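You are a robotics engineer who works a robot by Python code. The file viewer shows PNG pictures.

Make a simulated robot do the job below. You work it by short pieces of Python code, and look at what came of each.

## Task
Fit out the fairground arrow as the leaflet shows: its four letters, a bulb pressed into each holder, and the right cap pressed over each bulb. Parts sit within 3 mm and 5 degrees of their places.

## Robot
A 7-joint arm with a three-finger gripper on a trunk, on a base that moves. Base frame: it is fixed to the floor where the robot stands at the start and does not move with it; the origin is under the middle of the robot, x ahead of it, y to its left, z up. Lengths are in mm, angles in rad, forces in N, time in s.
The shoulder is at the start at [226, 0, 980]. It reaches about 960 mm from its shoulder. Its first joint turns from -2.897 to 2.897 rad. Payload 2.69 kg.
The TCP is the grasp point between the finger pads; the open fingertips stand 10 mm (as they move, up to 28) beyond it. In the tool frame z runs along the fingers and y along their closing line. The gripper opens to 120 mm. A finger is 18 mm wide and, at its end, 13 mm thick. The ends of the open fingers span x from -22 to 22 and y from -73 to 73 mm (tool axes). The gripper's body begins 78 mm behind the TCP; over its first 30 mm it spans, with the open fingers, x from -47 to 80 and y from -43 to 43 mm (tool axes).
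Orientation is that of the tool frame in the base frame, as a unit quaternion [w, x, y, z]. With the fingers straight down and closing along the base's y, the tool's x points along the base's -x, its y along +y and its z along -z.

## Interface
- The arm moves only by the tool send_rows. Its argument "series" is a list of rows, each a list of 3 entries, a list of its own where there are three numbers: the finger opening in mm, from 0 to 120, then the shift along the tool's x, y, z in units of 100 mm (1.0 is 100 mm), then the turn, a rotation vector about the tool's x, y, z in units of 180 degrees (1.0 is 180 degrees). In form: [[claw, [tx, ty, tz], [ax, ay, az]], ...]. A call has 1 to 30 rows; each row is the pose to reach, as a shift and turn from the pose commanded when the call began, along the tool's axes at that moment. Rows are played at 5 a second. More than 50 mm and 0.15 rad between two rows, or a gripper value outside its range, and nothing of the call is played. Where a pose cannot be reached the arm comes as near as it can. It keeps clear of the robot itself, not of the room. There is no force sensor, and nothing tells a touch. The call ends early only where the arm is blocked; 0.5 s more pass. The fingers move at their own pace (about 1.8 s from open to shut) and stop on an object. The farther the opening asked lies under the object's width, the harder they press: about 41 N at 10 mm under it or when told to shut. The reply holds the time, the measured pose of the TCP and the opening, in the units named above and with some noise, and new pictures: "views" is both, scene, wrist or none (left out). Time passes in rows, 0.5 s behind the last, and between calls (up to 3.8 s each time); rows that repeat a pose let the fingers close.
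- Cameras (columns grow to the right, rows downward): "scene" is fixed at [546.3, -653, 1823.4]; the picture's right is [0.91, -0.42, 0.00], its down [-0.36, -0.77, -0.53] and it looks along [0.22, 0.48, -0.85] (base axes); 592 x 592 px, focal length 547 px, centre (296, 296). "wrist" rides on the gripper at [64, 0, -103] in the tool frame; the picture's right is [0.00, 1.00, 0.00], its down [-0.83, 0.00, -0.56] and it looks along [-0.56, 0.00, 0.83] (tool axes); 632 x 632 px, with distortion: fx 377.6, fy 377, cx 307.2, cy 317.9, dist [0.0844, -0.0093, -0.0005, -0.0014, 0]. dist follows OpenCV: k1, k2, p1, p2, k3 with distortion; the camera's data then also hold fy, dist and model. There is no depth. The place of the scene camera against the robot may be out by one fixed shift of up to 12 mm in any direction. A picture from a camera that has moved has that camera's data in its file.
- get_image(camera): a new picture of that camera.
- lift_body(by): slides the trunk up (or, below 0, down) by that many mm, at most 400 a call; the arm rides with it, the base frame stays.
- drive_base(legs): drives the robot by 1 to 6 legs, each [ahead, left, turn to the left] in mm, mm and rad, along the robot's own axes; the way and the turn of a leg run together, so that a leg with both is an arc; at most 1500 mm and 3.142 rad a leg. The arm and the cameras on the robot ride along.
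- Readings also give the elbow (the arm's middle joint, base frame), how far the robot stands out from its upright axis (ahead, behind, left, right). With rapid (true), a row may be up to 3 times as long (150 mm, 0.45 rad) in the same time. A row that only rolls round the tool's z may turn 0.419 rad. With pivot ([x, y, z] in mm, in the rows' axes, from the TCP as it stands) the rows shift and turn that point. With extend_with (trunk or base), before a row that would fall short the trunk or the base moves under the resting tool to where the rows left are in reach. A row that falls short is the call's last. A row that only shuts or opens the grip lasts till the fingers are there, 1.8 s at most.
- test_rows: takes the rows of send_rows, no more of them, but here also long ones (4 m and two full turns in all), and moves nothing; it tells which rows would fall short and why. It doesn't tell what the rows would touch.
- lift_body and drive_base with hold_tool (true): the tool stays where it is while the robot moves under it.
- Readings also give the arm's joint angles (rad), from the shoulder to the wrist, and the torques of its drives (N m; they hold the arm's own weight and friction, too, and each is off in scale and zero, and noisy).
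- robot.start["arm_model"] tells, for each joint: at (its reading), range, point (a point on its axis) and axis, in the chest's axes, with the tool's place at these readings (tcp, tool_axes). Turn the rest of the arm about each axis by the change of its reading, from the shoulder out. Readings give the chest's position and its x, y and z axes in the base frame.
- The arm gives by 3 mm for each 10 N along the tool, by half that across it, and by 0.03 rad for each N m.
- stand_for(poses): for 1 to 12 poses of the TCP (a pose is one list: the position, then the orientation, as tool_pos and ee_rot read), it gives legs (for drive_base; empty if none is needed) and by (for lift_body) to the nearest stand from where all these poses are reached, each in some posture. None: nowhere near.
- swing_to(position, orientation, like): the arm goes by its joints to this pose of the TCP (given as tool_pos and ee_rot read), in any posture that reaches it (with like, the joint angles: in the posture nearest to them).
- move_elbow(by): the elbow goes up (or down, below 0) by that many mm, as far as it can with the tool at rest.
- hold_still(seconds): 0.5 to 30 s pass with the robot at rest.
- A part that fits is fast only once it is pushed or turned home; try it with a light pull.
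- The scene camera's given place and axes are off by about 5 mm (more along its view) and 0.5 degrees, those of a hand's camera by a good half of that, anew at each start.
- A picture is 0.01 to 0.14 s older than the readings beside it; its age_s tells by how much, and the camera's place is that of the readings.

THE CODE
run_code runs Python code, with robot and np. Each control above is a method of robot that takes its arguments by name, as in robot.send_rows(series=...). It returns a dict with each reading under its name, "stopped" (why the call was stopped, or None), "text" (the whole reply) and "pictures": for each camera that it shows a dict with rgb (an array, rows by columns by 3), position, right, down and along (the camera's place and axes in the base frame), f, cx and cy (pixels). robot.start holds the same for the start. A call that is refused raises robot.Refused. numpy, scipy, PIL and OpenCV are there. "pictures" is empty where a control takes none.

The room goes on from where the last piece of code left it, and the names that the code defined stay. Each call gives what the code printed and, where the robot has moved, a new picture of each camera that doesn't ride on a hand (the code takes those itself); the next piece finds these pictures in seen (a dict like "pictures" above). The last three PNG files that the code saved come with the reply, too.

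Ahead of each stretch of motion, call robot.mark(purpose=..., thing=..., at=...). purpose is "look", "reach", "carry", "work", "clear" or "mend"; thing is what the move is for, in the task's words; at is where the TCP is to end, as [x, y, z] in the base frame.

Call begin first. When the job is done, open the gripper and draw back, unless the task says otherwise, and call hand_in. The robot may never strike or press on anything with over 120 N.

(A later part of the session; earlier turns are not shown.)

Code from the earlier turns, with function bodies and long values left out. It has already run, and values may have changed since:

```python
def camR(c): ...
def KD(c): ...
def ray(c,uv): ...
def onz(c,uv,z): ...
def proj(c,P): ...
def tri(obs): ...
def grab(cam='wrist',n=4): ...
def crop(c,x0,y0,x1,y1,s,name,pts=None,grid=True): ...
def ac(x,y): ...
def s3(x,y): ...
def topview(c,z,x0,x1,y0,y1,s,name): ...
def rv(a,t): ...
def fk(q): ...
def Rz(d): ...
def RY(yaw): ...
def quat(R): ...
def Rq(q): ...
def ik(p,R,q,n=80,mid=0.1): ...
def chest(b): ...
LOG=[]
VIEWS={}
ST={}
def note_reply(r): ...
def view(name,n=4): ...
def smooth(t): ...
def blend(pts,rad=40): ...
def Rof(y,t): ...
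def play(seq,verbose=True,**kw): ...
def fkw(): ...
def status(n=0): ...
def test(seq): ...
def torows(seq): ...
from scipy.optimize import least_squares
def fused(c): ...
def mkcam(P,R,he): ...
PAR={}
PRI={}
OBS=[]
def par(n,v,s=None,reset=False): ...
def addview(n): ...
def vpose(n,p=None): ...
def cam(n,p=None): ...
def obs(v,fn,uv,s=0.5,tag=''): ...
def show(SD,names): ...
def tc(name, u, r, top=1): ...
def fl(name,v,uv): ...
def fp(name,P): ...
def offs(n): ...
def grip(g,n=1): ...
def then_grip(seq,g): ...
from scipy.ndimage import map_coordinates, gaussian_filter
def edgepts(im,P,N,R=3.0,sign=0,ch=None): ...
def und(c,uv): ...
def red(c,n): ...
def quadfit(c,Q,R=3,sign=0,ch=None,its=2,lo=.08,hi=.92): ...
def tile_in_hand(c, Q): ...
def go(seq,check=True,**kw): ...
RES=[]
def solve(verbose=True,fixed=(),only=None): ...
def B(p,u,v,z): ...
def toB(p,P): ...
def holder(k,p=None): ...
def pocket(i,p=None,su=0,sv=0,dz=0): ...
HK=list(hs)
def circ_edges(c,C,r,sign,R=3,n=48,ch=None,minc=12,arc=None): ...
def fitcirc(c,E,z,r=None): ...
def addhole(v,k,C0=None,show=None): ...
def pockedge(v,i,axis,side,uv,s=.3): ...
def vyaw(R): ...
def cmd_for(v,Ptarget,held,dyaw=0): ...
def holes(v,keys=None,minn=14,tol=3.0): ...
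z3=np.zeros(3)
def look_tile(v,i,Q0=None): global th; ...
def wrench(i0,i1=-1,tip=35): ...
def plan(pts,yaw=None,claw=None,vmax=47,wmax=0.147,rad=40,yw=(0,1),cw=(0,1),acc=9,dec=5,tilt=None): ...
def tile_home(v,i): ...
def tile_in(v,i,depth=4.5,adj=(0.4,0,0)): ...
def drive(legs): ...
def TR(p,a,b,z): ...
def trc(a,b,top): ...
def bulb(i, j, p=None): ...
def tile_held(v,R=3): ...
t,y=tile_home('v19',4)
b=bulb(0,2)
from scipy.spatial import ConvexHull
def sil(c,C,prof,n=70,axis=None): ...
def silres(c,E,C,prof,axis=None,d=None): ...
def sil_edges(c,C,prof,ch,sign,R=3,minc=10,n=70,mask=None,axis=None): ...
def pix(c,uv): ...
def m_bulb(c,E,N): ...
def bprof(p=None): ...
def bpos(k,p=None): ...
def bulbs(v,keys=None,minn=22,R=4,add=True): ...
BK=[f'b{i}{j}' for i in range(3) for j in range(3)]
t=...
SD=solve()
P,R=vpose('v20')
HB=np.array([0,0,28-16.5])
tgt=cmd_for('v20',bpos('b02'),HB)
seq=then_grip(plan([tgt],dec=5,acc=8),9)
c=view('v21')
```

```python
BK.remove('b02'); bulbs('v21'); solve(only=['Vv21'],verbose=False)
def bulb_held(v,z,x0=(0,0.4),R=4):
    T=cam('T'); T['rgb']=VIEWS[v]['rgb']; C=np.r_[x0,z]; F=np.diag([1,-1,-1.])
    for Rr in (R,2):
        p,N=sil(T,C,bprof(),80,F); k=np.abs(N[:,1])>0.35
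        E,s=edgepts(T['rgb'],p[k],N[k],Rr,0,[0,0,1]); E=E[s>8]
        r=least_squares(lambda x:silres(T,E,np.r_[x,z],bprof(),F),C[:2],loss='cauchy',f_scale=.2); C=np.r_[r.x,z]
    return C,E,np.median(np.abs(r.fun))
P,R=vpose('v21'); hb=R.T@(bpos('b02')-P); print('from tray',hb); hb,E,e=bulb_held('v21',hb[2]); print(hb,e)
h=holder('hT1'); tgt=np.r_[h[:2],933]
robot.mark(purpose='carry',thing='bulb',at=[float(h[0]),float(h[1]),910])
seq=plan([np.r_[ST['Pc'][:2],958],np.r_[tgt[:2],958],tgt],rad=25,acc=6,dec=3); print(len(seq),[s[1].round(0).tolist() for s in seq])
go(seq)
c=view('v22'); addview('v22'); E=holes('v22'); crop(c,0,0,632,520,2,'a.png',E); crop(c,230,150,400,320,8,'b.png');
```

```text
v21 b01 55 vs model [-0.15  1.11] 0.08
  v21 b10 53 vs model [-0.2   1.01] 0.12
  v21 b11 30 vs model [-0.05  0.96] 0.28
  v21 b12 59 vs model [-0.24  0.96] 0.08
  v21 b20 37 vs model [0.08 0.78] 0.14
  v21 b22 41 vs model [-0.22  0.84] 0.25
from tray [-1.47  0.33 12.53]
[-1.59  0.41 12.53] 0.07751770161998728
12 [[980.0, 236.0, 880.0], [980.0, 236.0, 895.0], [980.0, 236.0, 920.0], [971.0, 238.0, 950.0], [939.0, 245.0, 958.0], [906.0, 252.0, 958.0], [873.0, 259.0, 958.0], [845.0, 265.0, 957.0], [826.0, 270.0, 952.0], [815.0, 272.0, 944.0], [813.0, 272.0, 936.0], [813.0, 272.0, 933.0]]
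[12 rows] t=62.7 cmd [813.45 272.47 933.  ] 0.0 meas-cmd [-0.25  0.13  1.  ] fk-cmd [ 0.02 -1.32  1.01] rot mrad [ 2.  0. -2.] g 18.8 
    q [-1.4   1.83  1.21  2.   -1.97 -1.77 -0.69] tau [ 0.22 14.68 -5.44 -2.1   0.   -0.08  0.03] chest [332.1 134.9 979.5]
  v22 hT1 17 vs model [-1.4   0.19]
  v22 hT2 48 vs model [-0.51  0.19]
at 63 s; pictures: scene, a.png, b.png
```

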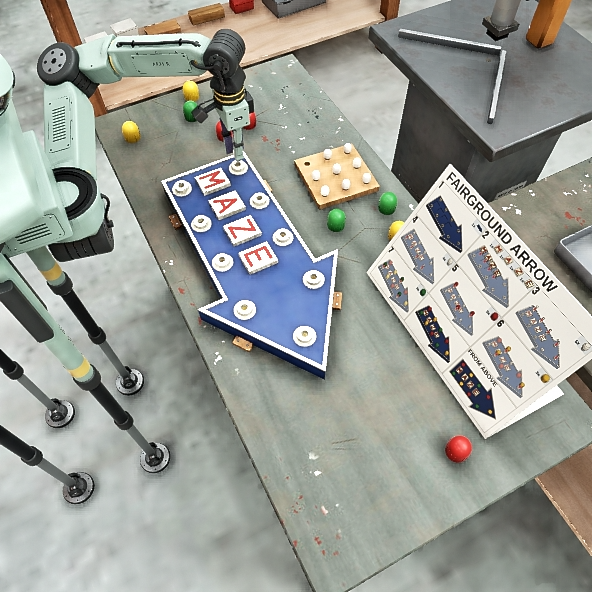

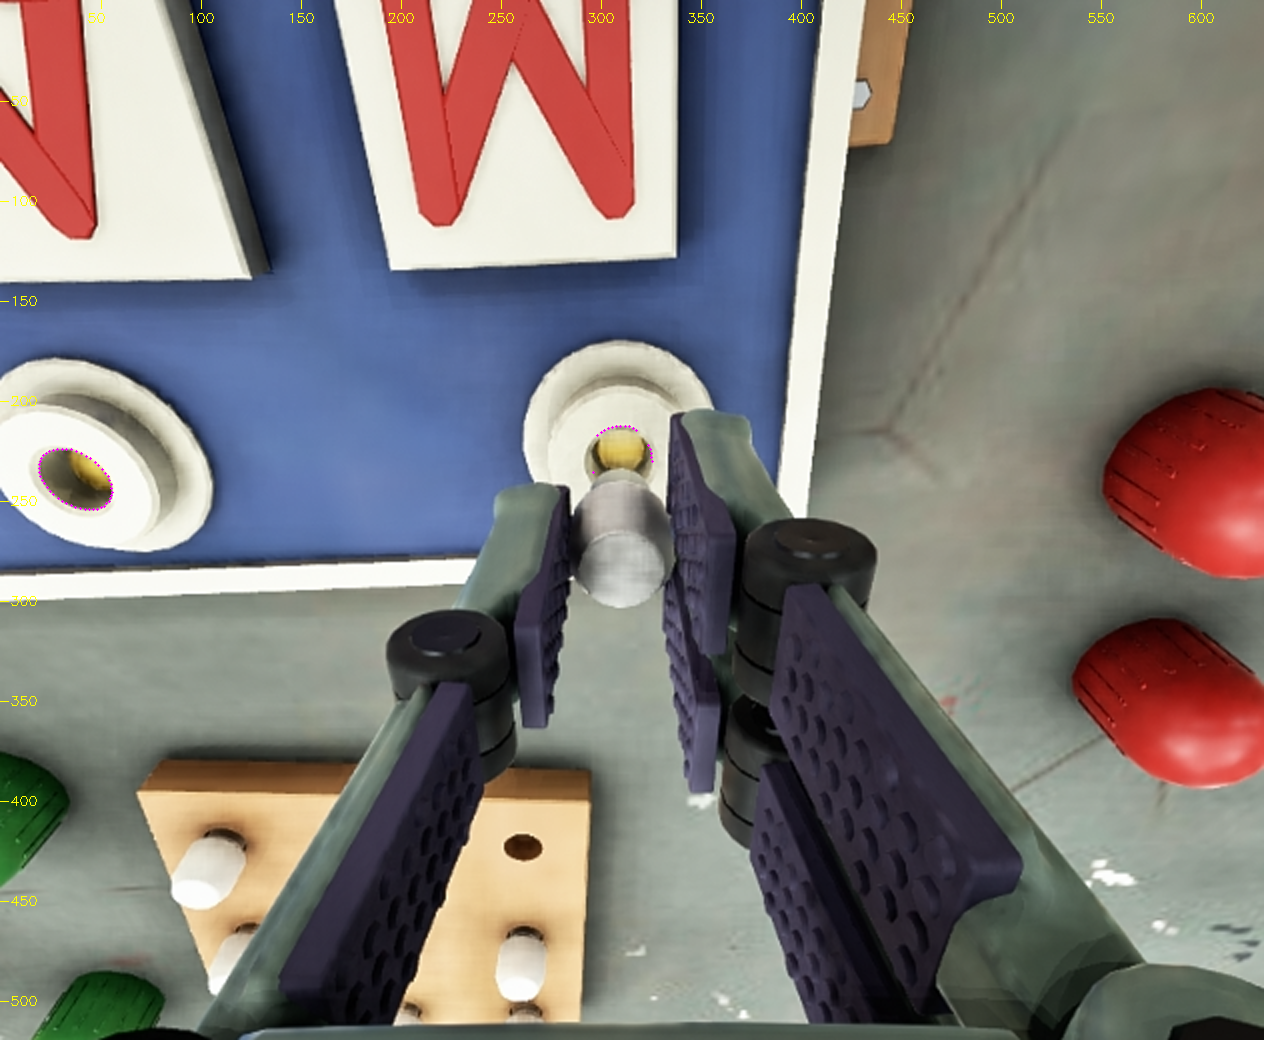

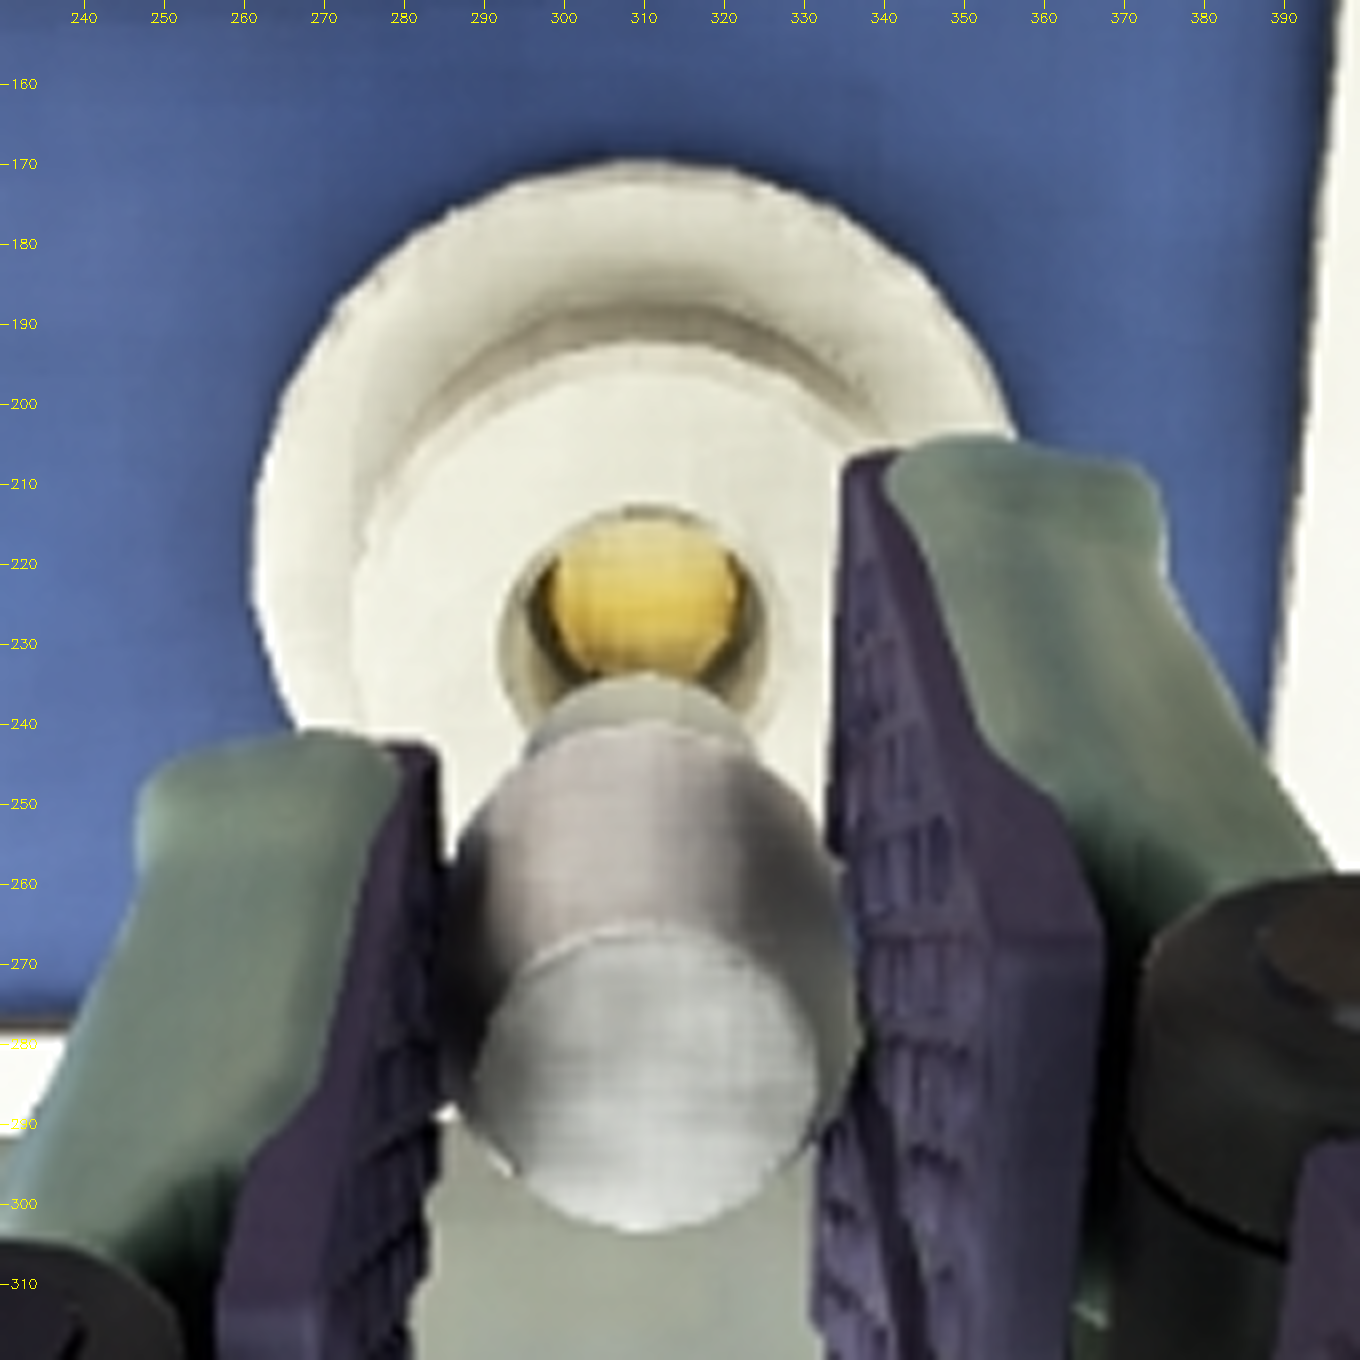

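```python
RES[:]=[r for r in RES if not(r[0]=='v22' and r[2]=='hole hT1')]
par('rf',23,reset=True); par('zf',2,1.5,reset=True)
def fprof(p=None): p=p or PAR; return [(0,p['rf'][0]),(p['zf'][0],p['rf'][0])]
def fpos(k,p=None): p=p or PAR; return np.r_[holder(k,p)[:2],p['zb'][0]]
def m_fl(c,E,N):
    i=pix(c,E-2.5*N); o=pix(c,E+2.5*N); o2=pix(c,E+5*N)
    blue=lambda o:(o[:,2]>o[:,0]*1.3+4)&(o[:,1]>o[:,0]+2)
    return (i.min(1)>70)&(i[:,0]>i[:,2]-12)&(np.ptp(i,axis=1)<45)&blue(o)&blue(o2)
def flanges(v,keys=None,minn=14,R=6,add=True,tol=4,verbose=True):
    c=cam(v); out=[]
    RES[:]=[r for r in RES if not(r[0]==v and r[2].startswith('flange'))]
    for k in keys or HK:
        C=fpos(k); dd=(C-c['position']); 
        if dd@c['along']<0.55*np.linalg.norm(dd): continue
        ok=True
        for Rr in (R,2):
            E=sil_edges(c,C,fprof(),[1,0,0],-1,Rr,mask=m_fl,n=96,minc=20)
            if len(E)<minn: ok=False;break
            d=ray(c,E); s=least_squares(lambda x:np.r_[silres(c,E,np.r_[x,C[2]],fprof(),d=d),(x-C[:2])*.05],C[:2],loss='cauchy',f_scale=.3); C=np.r_[s.x,C[2]]
        if not ok or np.linalg.norm((C-fpos(k))[:2])>tol: continue
        E=E[np.abs(s.fun[:-2])<0.8]; dist=np.linalg.norm(C-c['position']); sg=0.12*np.sqrt(len(E)/5)*max(1,dist/150)
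        if verbose: print(' ',v,'flange',k,len(E),'vs model',(C-fpos(k))[:2],round(np.std(s.fun),2))
        out.append(E)
        if add: RES.append((v,(lambda E,k,sg:lambda p,c:silres(c,E,fpos(k,p),fprof(p))/sg)(E,k,sg),'flange '+k))
    return np.concatenate(out) if out else np.zeros((0,2))
for it in range(2):
    for v in ['v1','v4','v5','v10','v13','v15','v16','v18','v22']: E=flanges(v,verbose=it>0)
    SD=solve()
show(SD,['he','brd','zb','zh','rf','zf','hu','hv','Vv22'])
P,R=vpose('v22'); print('hole in tool',R.T@(holder('hT1')-P),'bulb',bulb_held('v22',12.5,hb[:2])[::2],offs('v22')[0],offs('v22')[1]*1000)
def ring(C,r,n=48): a=np.linspace(0,2*np.pi,n,endpoint=False); return C+r*np.c_[np.cos(a),np.sin(a),0*a]
c=cam('v22'); crop(c,230,150,400,320,8,'b.png',np.r_[E,proj(c,ring(holder('hT1'),6.92)),proj(cam('T'),ring(hb+[0,0,33],6.5)),proj(cam('T'),ring(hb,7.35))]);
```

```text
big v4 pe2v1 [-4.24 -3.68]
  big v4 pe2u1 [-1.88 -1.84]
cost 212.7 4066
  v1 flange hT4 56 vs model [-0.1  0.1] 0.88
  v1 flange hT5 71 vs model [-0.16 -0.  ] 0.97
  v4 flange hT1 36 vs model [-0.07 -0.02] 0.4
  v4 flange hT2 33 vs model [0.14 0.03] 0.27
  v4 flange hB1 45 vs model [ 0.03 -0.01] 0.06
  v5 flange hT1 59 vs model [ 0.01 -0.03] 0.33
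  v5 flange hT2 39 vs model [0.09 0.05] 0.13
  v5 flange hB1 43 vs model [-0.04 -0.01] 0.06
  v10 flange hT1 19 vs model [-0.13 -0.09] 0.3
  v10 flange hT2 58 vs model [-0.01 -0.03] 0.34
  v10 flange hT3 39 vs model [ 0.03 -0.  ] 0.15
  v10 flange hB1 15 vs model [-0.02  0.  ] 0.05
  v10 flange hB2 44 vs model [0.   0.04] 0.06
  v13 flange hT2 21 vs model [-0.07 -0.04] 0.1
  v13 flange hT3 32 vs model [ 0.07 -0.05] 0.11
  v13 flange hB2 40 vs model [-0.07  0.01] 0.08
  v13 flange hB3 42 vs model [-0.01  0.07] 0.07
  v15 flange hT2 95 vs model [ 0.04 -0.02] 0.16
  v15 flange hT3 90 vs model [0.01 0.06] 0.11
  v15 flange hB2 23 vs model [-0.01 -0.04] 0.06
  v16 flange hT1 96 vs model [-0.05 -0.03] 0.11
  v16 flange hT2 60 vs model [0.05 0.01] 0.14
  v18 flange hT3 40 vs model [-0.03 -0.  ] 0.31
  v18 flange hT4 33 vs model [-0.07  0.09] 0.23
  v18 flange hB3 48 vs model [-0.01 -0.05] 0.06
  v22 flange hT1 51 vs model [-0.03  0.  ] 0.09
  v22 flange hT2 62 vs model [-0.  0.] 0.31
  big v4 pe2v1 [-4.32 -3.78]
  big v4 pe2u1 [-1.89 -1.82]
cost 191.3 4079
he [-1.65 -0.58 -0.22 -1.36 -0.79  3.42] +- [0.35 0.14 2.45 0.48 0.69 0.69]
brd [741.13 254.51   2.51] +- [0.38 0.26 0.04]
zb [862.48] +- [2.46]
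zh [873.5] +- [2.46]
rf [22.82] +- [0.03]
zf [0.58] +- [0.12]
hu [-14.87 105.13 225.1  355.   464.9 ] +- [0.16 0.19 0.26 0.36 0.41]
hv [72.95 79.92] +- [0.07 0.14]
Vv22 [ 0.53 -0.19 -0.12  0.1  -0.11 -0.22] +- [0.2  0.2  0.24 1.13 1.18 0.84]
hole in tool [ 0.42  0.74 60.37] bulb (array([-1.4 ,  0.52, 12.5 ]), np.float64(0.12913480915675724)) [ 0.37 -0.8   0.87] [ 2.36  0.74 -1.88]
at 63 s; pictures: b.png
```

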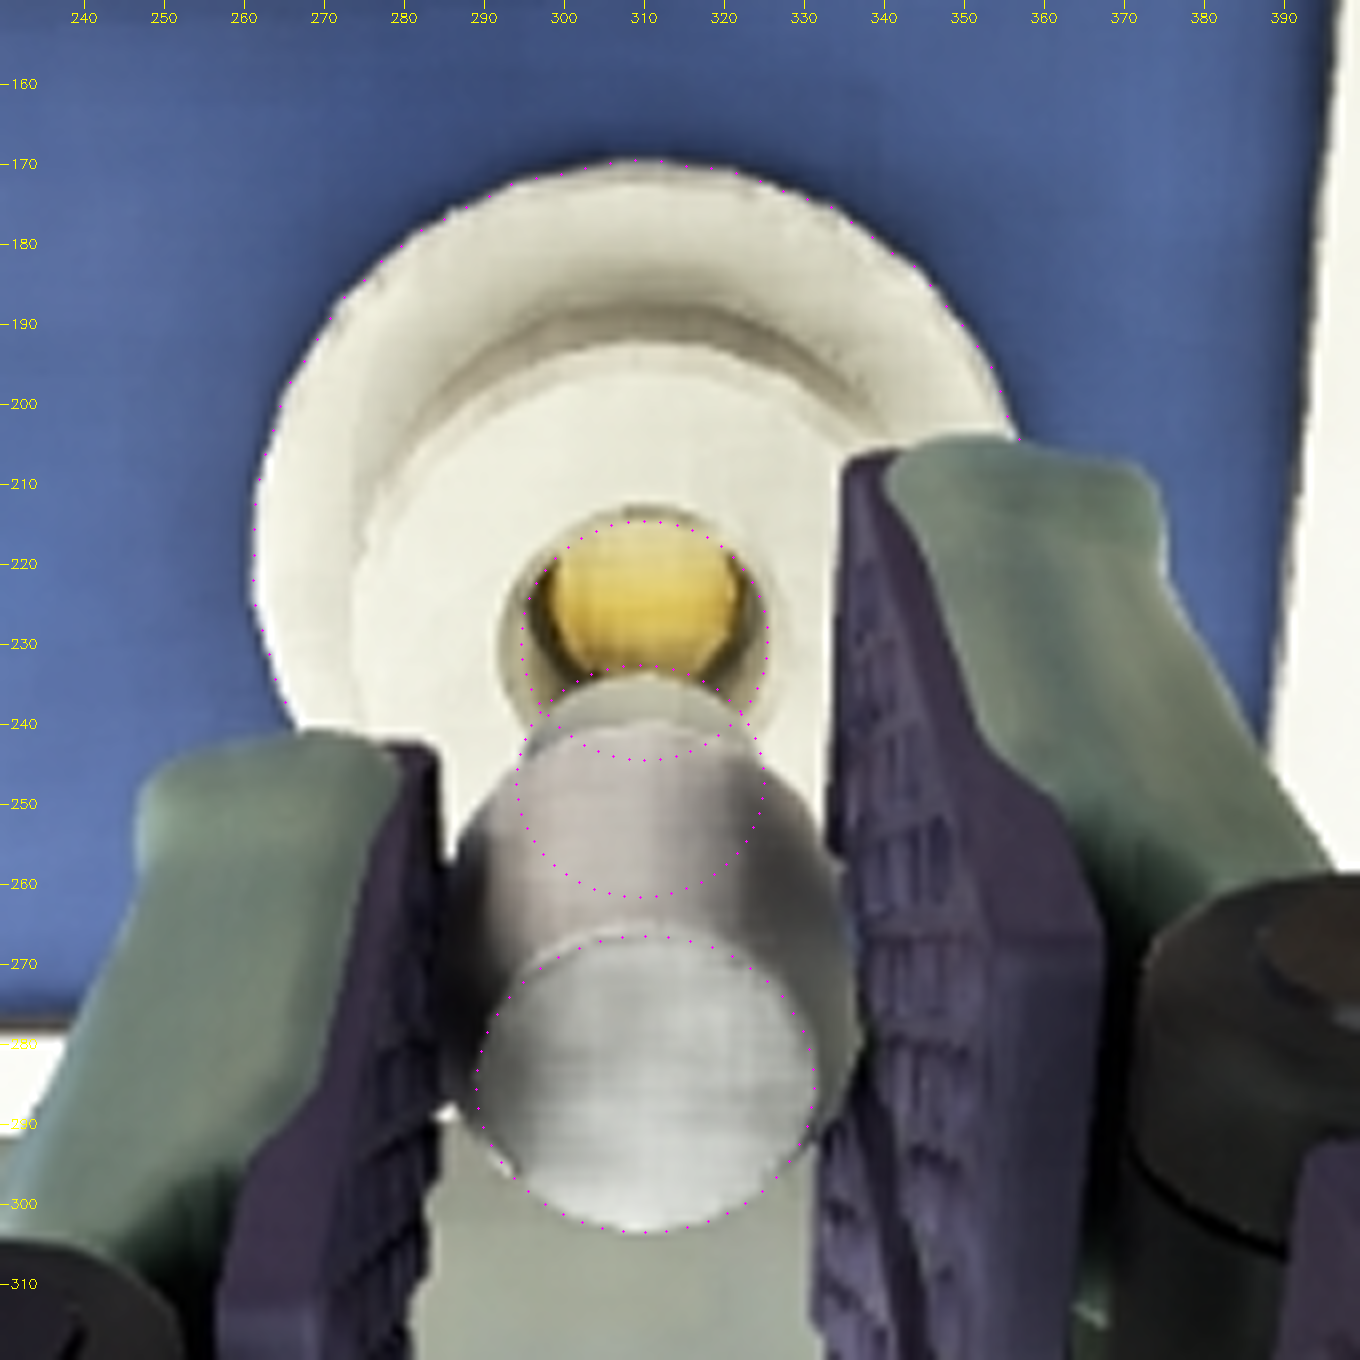

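```python
par('zfl',862.5); PAR['zb'][0]=860.3
def fpos(k,p=None): p=p or PAR; return np.r_[holder(k,p)[:2],p['zfl'][0]]
SD=solve(); show(SD,['he','brd','zb','zh','zfl','rf','zf'])
hb=bulb_held('v22',12.5,hb[:2])[0]; tip=hb+[0,0,34]
tgt=cmd_for('v22',holder('hT1'),tip); print(tgt-ST['Pc']); y=ST['yaw']
i0=len(LOG)-1
go([(9,tgt+[0,0,dz],y,z3) for dz in (8,3,0,-3,-7)]); print(wrench(i0,tip=46))
def look_bulb(v,k,name='b.png'):
    c=view(v); addview(v); E=flanges(v,verbose=False); E2=holes(v,[h for h in HK if h!=k and h not in FILLED]); solve(only=['V'+v],verbose=False)
    P,R=vpose(v); hh=R.T@(holder(k)-P); b,Eb,e=bulb_held(v,hb[2],hb[:2])
    print('hole in tool',hh,'bulb',b,round(e,2),'bulb top above hole',round(hh[2]-hb[2],2),'offs',offs(v)[0])
    c=cam(v); crop(c,230,170,400,320,5,name,np.r_[E,Eb,proj(c,ring(holder(k),6.92,24))]); return hh,b
FILLED=[]
look_bulb('v23','hT1');
```

```text
cost 158.7 4079
he [-1.66 -0.56 -0.32 -1.3  -0.95  3.53] +- [0.35 0.14 2.45 0.48 0.69 0.69]
brd [741.17 254.37   2.51] +- [0.38 0.25 0.04]
zb [860.32] +- [2.47]
zh [873.65] +- [2.46]
zfl [862.7] +- [2.46]
rf [22.84] +- [0.03]
zf [0.48] +- [0.12]
[ -1.89   0.26 -13.73]
[5 rows] t=64.1 cmd [811.57 272.73 912.27] 0.0 meas-cmd [-0.47 -1.43 -1.37] fk-cmd [-0.08 -1.08 -0.7 ] rot mrad [ 2.  0. -2.] g 18.8 
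    q [-1.41  1.8   1.25  2.04 -1.93 -1.75 -0.7 ] tau [ 0.1  14.37 -5.57 -1.7   0.05  0.1  -0.05] chest [332.1 134.9 979.5]
(array([ 0.88,  0.63,  0.81, -0.09,  0.4 , -0.08]), array([-0.17, -0.21, -0.11,  0.09,  0.01,  0.  , -0.  ]))
  v23 hT2 27 vs model [-0.34  0.32]
 skip hT5 2 [ 74.1  445.24]
hole in tool [-1.64  0.9  38.39] bulb [-1.55  0.47 12.5 ] 0.08 bulb top above hole 25.89 offs [ 0.23 -1.12 -0.23]
at 64 s; pictures: scene, b.png
```

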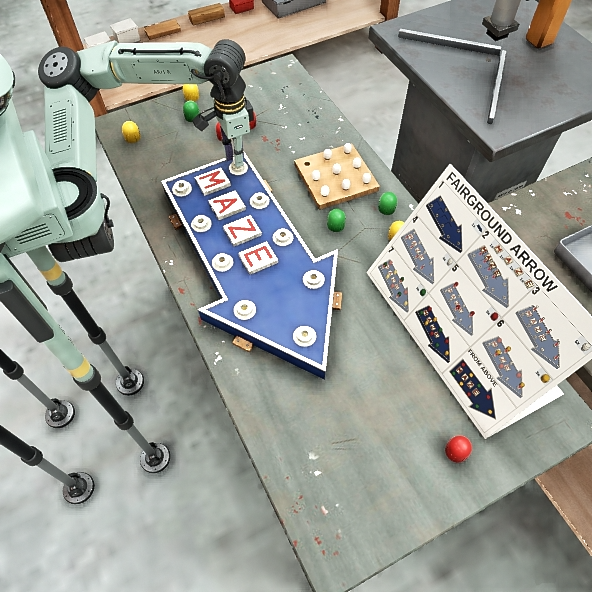

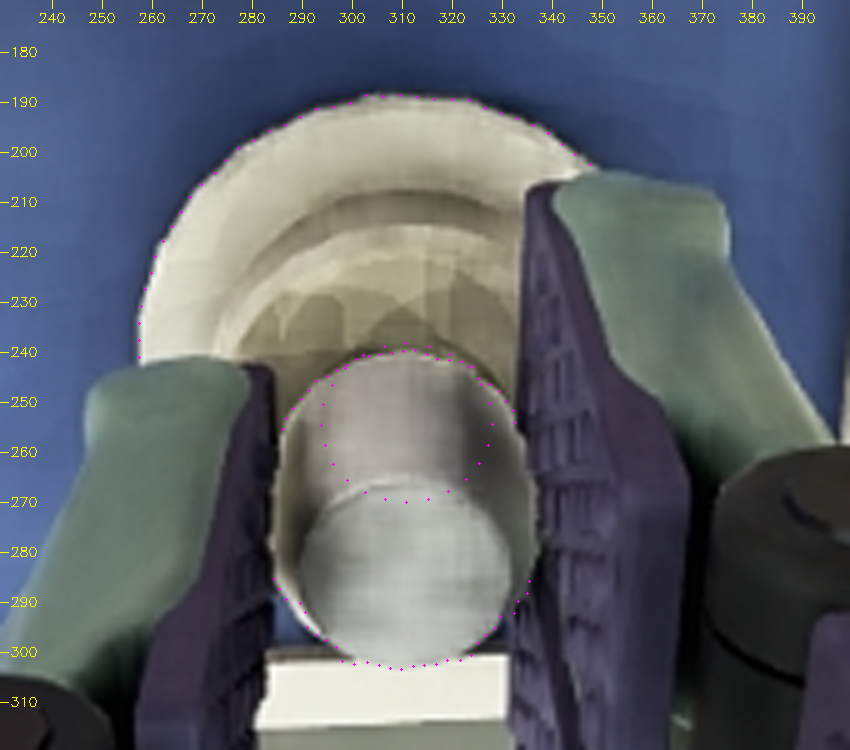

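```python
robot.mark(purpose='work',thing='bulb',at=[812,273,905])
t=ST['Pc']+[0,0.3,0]
go([(9,t+[0,0,dz],y,z3) for dz in (-3,-6.5)]); print(wrench(i0,tip=46)); look_bulb('v24','hT1');
```

```text
[2 rows] t=64.7 cmd [811.57 273.03 905.77] 0.0 meas-cmd [ 0.13 -0.43  6.43] fk-cmd [ 0.36 -0.7   5.89] rot mrad [ 0. -2. -4.] g 18.8 
    q [-1.41  1.8   1.25  2.04 -1.92 -1.75 -0.7 ] tau [-0.48 11.7  -2.45 -0.89  0.49  0.13  0.01] chest [331.9 135.1 979.7]
(array([ 0.72, -1.08, 10.96,  0.07,  0.68, -0.02]), array([-0.18, -0.97, -0.33,  0.14,  0.01, -0.01, -0.  ]))
  v24 hT2 26 vs model [-0.12  0.35]
 skip hT5 1 [ 80.66 440.46]
hole in tool [-1.7  0.3 38.4] bulb [-1.54  0.44 12.5 ] 0.09 bulb top above hole 25.9 offs [ 0.11 -0.8   6.27]
at 65 s; pictures: scene, b.png
```

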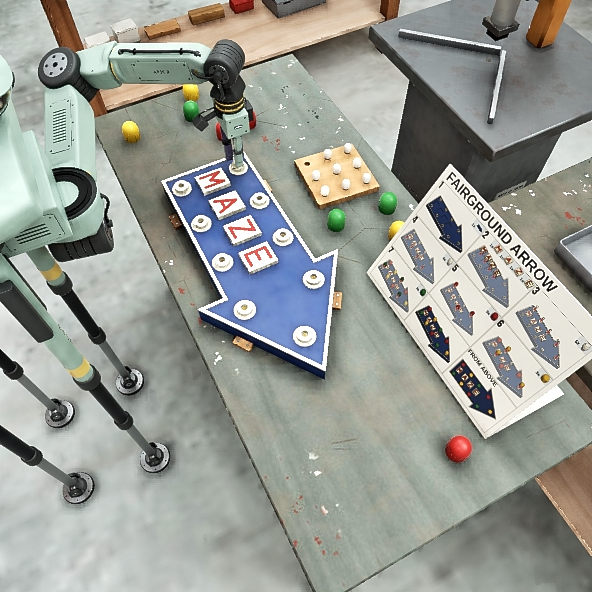

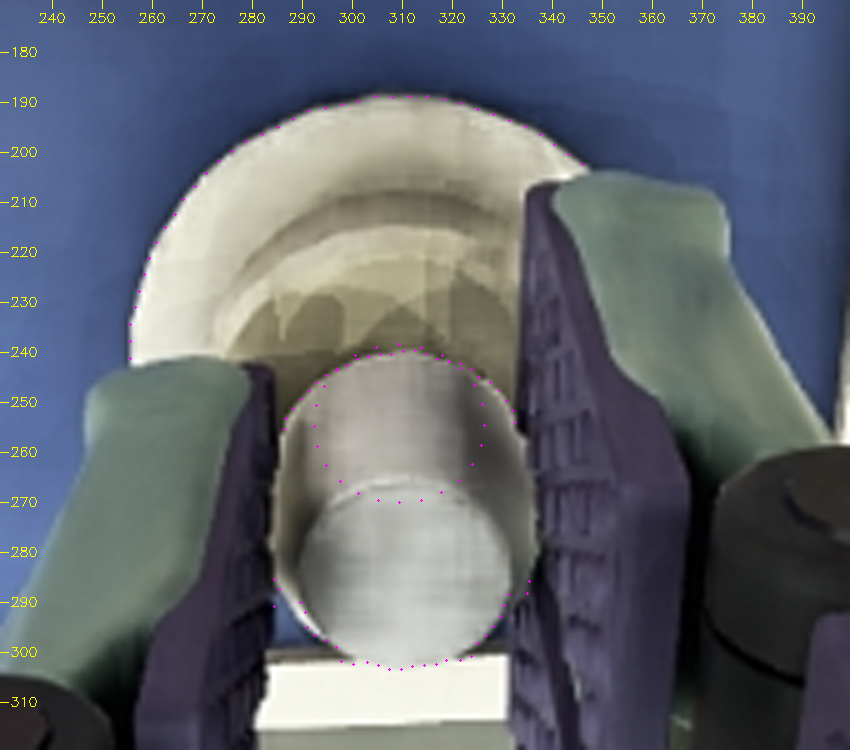

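```python
t=ST['Pc'].copy()
go([(9,t+[0,0,dz],y,z3) for dz in (-3,-5.5)]); print(wrench(i0,tip=46)); look_bulb('v25','hT1');
```

```text
[2 rows] t=65.4 cmd [811.57 273.03 900.27] 0.0 meas-cmd [ 0.13 -0.53 11.83] fk-cmd [ 0.09 -0.4  10.57] rot mrad [ 0. -6. -2.] g 18.8 
    q [-1.41  1.81  1.25  2.04 -1.93 -1.74 -0.69] tau [-0.6   8.94  0.59  0.31  0.42 -0.19 -0.05] chest [331.4 135.3 977.4]
(array([ 1.87, -1.62, 20.  ,  0.1 ,  0.73, -0.07]), array([ 0.12, -2.01, -0.59,  0.15,  0.02, -0.02, -0.01]))
  v25 hT2 26 vs model [0.01 0.13]
hole in tool [-1.51  0.33 38.21] bulb [-1.55  0.44 12.5 ] 0.08 bulb top above hole 25.71 offs [ 0.09 -0.82 11.58]
at 65 s; pictures: scene, b.png
```

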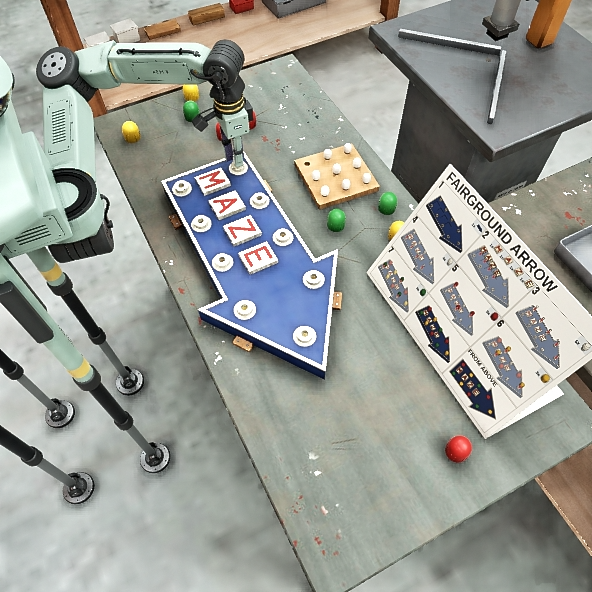

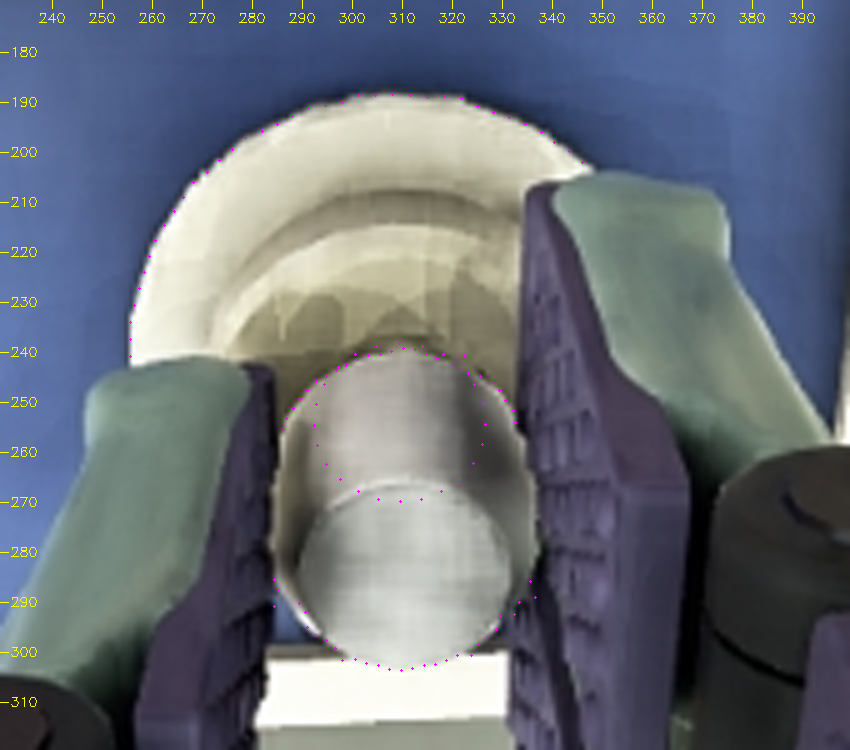

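```python
t=ST['Pc'].copy()
go([(9,np.r_[t[:2],z],y,z3) for z in (907,912,914.5)]); print(wrench(i0,tip=46)); look_bulb('v26','hT1');
```

```text
[3 rows] t=66.4 cmd [811.57 273.03 914.5 ] 0.0 meas-cmd [-0.57  0.47  0.2 ] fk-cmd [-1.59 -0.23  0.85] rot mrad [-2. -4.  0.] g 18.8 
    q [-1.41  1.81  1.24  2.04 -1.94 -1.75 -0.69] tau [-0.4  15.26 -5.36 -1.71 -0.02 -0.67 -0.07] chest [331.2 135.3 977.2]
(array([ 2.29, -0.37, -0.55, -0.25,  0.16, -0.1 ]), array([-0.07,  0.2 ,  0.02,  0.05,  0.  ,  0.  , -0.  ]))
  v26 hT2 31 vs model [-0.92  0.6 ]
hole in tool [-1.86  0.01 42.04] bulb [-1.49  0.5  12.5 ] 0.12 bulb top above hole 29.54 offs [-0.18 -0.38  1.18]
at 66 s; pictures: scene, b.png
```

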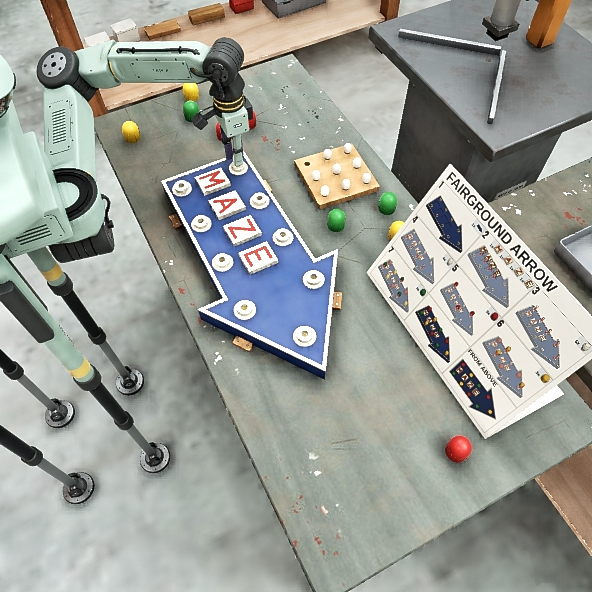

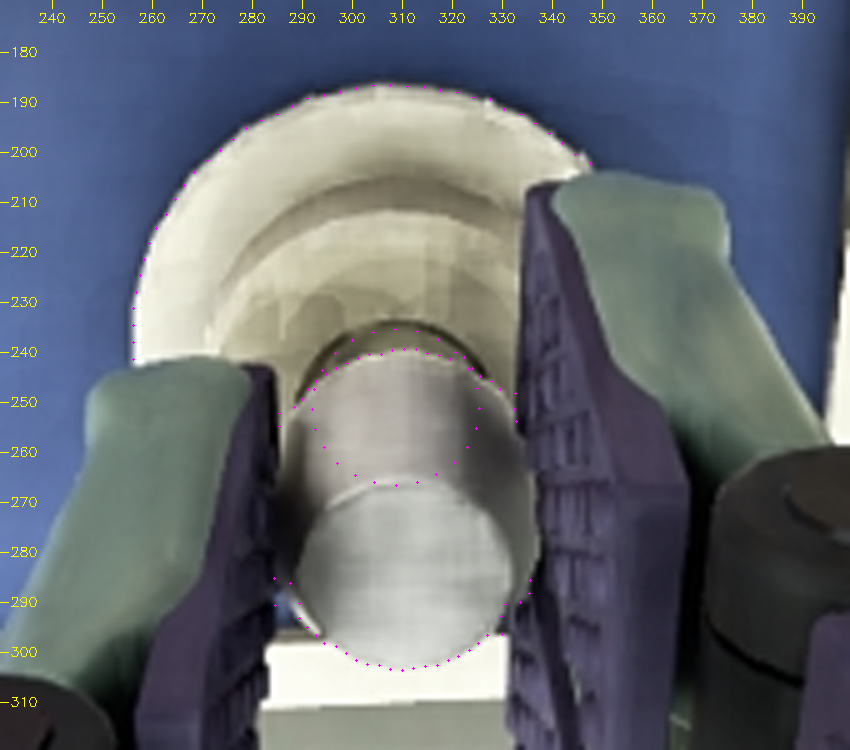

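```python
t=ST['Pc']+[0.2,0,0]
go([(9,np.r_[t[:2],z],y,z3) for z in (911,905,899,895.5)]); print(wrench(i0,tip=46)); look_bulb('v27','hT1');
```

```text
[4 rows] t=67.6 cmd [811.77 273.03 895.5 ] 0.0 meas-cmd [-1.27 -0.23 11.9 ] fk-cmd [ 0.25 -0.46 12.44] rot mrad [  0. -10.   2.] g 18.8 
    q [-1.41  1.8   1.25  2.05 -1.92 -1.74 -0.7 ] tau [ 0.06  8.38  1.14  1.06 -0.11 -0.52  0.06] chest [332.3 135.1 978. ]
(array([ 3.24, -0.46, 21.04, -0.04,  0.56,  0.04]), array([ 0.42, -2.33, -0.65,  0.12,  0.03, -0.03, -0.01]))
  v27 hT2 21 vs model [-0.44  0.22]
hole in tool [-1.64  0.05 34.5 ] bulb [-2.39  0.28 12.5 ] 0.28 bulb top above hole 22.0 offs [-0.36 -0.53 12.63]
at 68 s; pictures: scene, b.png
```

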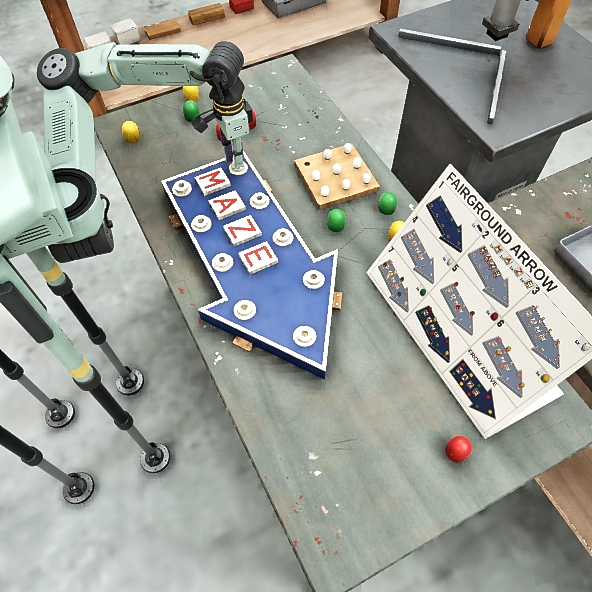

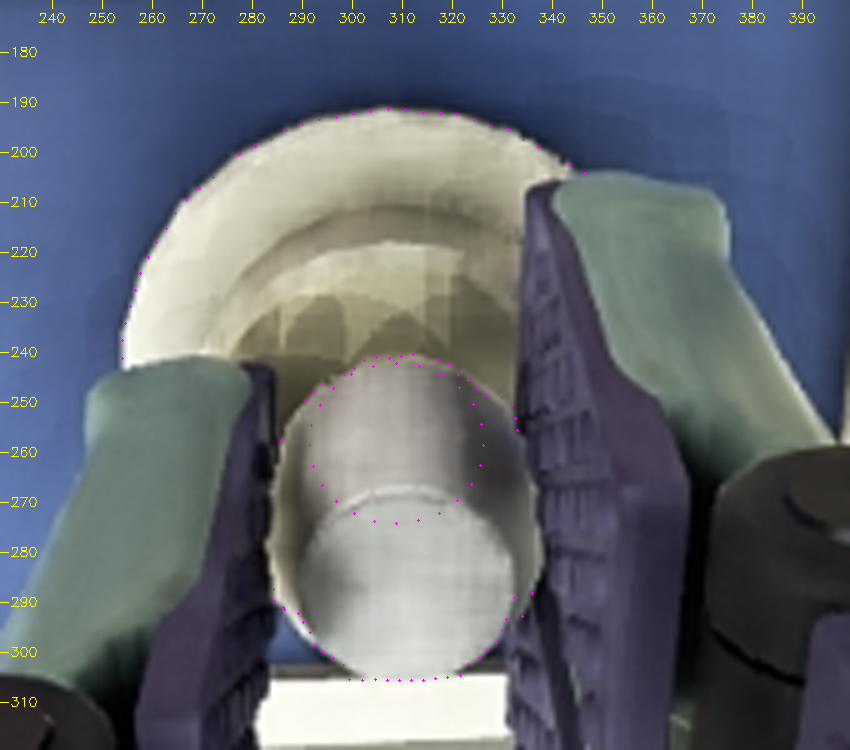

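```python
def bulb_held3(v,C,R=3):
    T=cam('T'); T['rgb']=VIEWS[v]['rgb']; C=np.array(C,float); F=np.diag([1,-1,-1.])
    for Rr in (R,2):
        p,N=sil(T,C,bprof(),100,F)
        E,s=edgepts(T['rgb'],p,N,Rr,0,[0,0,1]); E=E[s>8]
        r=least_squares(lambda x:silres(T,E,x,bprof(),F),C,loss='cauchy',f_scale=.15); C=r.x
    return C,np.median(np.abs(r.fun))
for v in ['v21','v23','v24','v25','v26','v27']: print(v,bulb_held3(v,hb))
t=ST['Pc'].copy()
go([(9,np.r_[t[:2],z],y,z3) for z in (902,908,910.5)]); print(wrench(i0,tip=46)); look_bulb('v28','hT1'); print(bulb_held3('v28',hb))
```

```text
v21 (array([-1.78,  0.44, 13.02]), np.float64(0.07601098829107222))
v23 (array([-1.53,  0.5 , 12.48]), np.float64(0.09116056365637792))
v24 (array([-1.59,  0.49, 12.62]), np.float64(0.08880982573371465))
v25 (array([-1.48,  0.49, 12.36]), np.float64(0.09878338881812754))
v26 (array([-1.13,  0.5 , 11.77]), np.float64(0.1004070768210612))
v27 (array([-0.76,  0.53,  9.47]), np.float64(0.12245180148464385))
[3 rows] t=68.4 cmd [811.77 273.03 910.5 ] 0.0 meas-cmd [-0.17 -0.23 -0.4 ] fk-cmd [0.19 2.24 1.43] rot mrad [-4. -4.  0.] g 18.8 
    q [-1.42  1.8   1.25  2.04 -1.93 -1.74 -0.69] tau [-1.   15.14 -5.38 -1.62  0.01 -1.26 -0.06] chest [332.8 137.1 980.7]
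(array([ 4.06, -1.64, -1.24, -0.29,  0.23, -0.09]), array([ 0.04, -0.21, -0.1 ,  0.07,  0.01, -0.  , -0.  ]))
  v28 hT2 25 vs model [0.18 0.93]
hole in tool [-1.57 -0.08 37.41] bulb [-2.22  0.54 12.5 ] 0.36 bulb top above hole 24.91 offs [-0.12 -0.24  0.55]
(array([-0.9 ,  0.54,  9.48]), np.float64(0.09545614866158836))
at 68 s; pictures: scene, b.png
```

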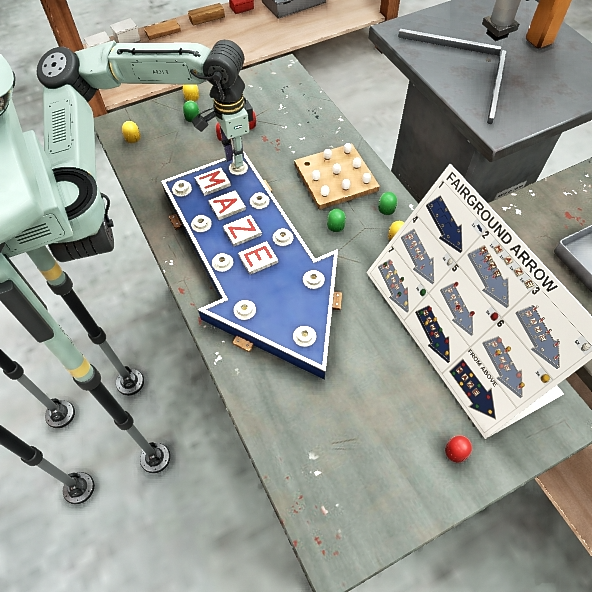

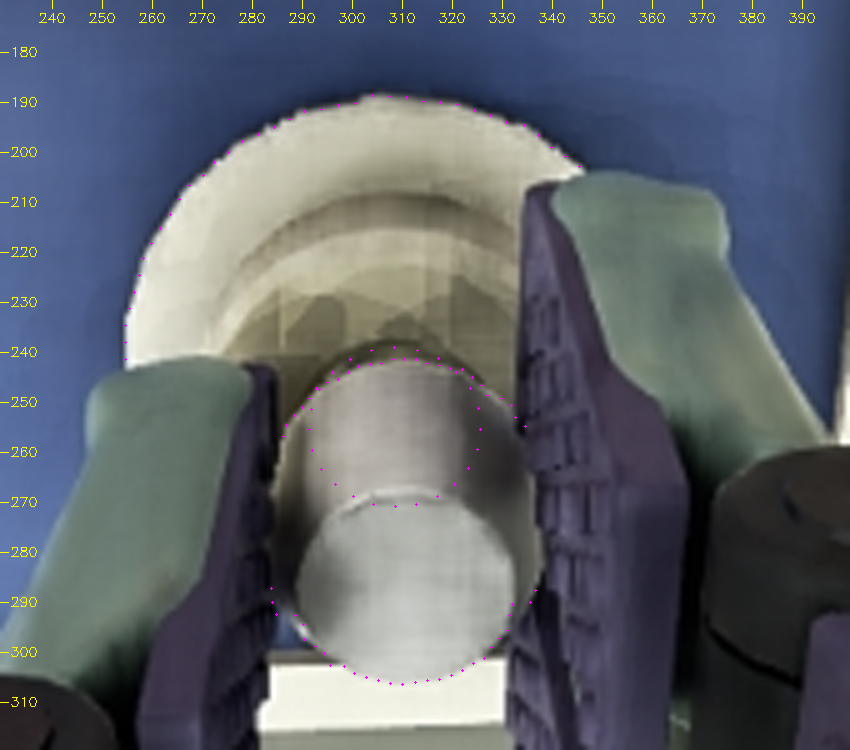

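```python
t=ST['Pc']+[0.6,0,0]
robot.mark(purpose='work',thing='bulb',at=[813,273,922])
seq=[(9,np.r_[t[:2],907.5],y,z3),(27,np.r_[t[:2],907.5],y,z3),(27,np.r_[t[:2],917],y,z3),(27,np.r_[t[:2]+[.7,0],928],y,z3)]
go(seq)
v='v29'; c=view(v); addview(v); E=flanges(v); holes(v,['hT2']); solve(only=['V'+v],verbose=False); c=cam(v)
P,R=vpose(v); print('hole in tool',R.T@(holder('hT1')-P))
h=holder('hT1')
crop(c,240,170,390,320,10,'b.png',np.r_[E,sil(c,h+[0,0,25.7],bprof())[0]]);
```

```text
[4 rows] t=69.8 cmd [813.07 273.03 928.  ] 0.0 meas-cmd [-0.97  1.27  1.9 ] fk-cmd [-0.74  2.79  1.8 ] rot mrad [-4. -4.  0.] g 27.2 
    q [-1.41  1.82  1.22  2.02 -1.96 -1.77 -0.69] tau [ 0.71 14.73 -5.34 -2.16  0.   -0.09 -0.04] chest [332.7 137.2 981. ]
  v29 flange hT1 59 vs model [0.04 0.83] 0.27
  v29 flange hT2 58 vs model [0.33 0.52] 0.26
  v29 hT2 48 vs model [0.32 0.38]
hole in tool [-1.15 -1.13 55.73]
at 70 s; pictures: scene, b.png
```

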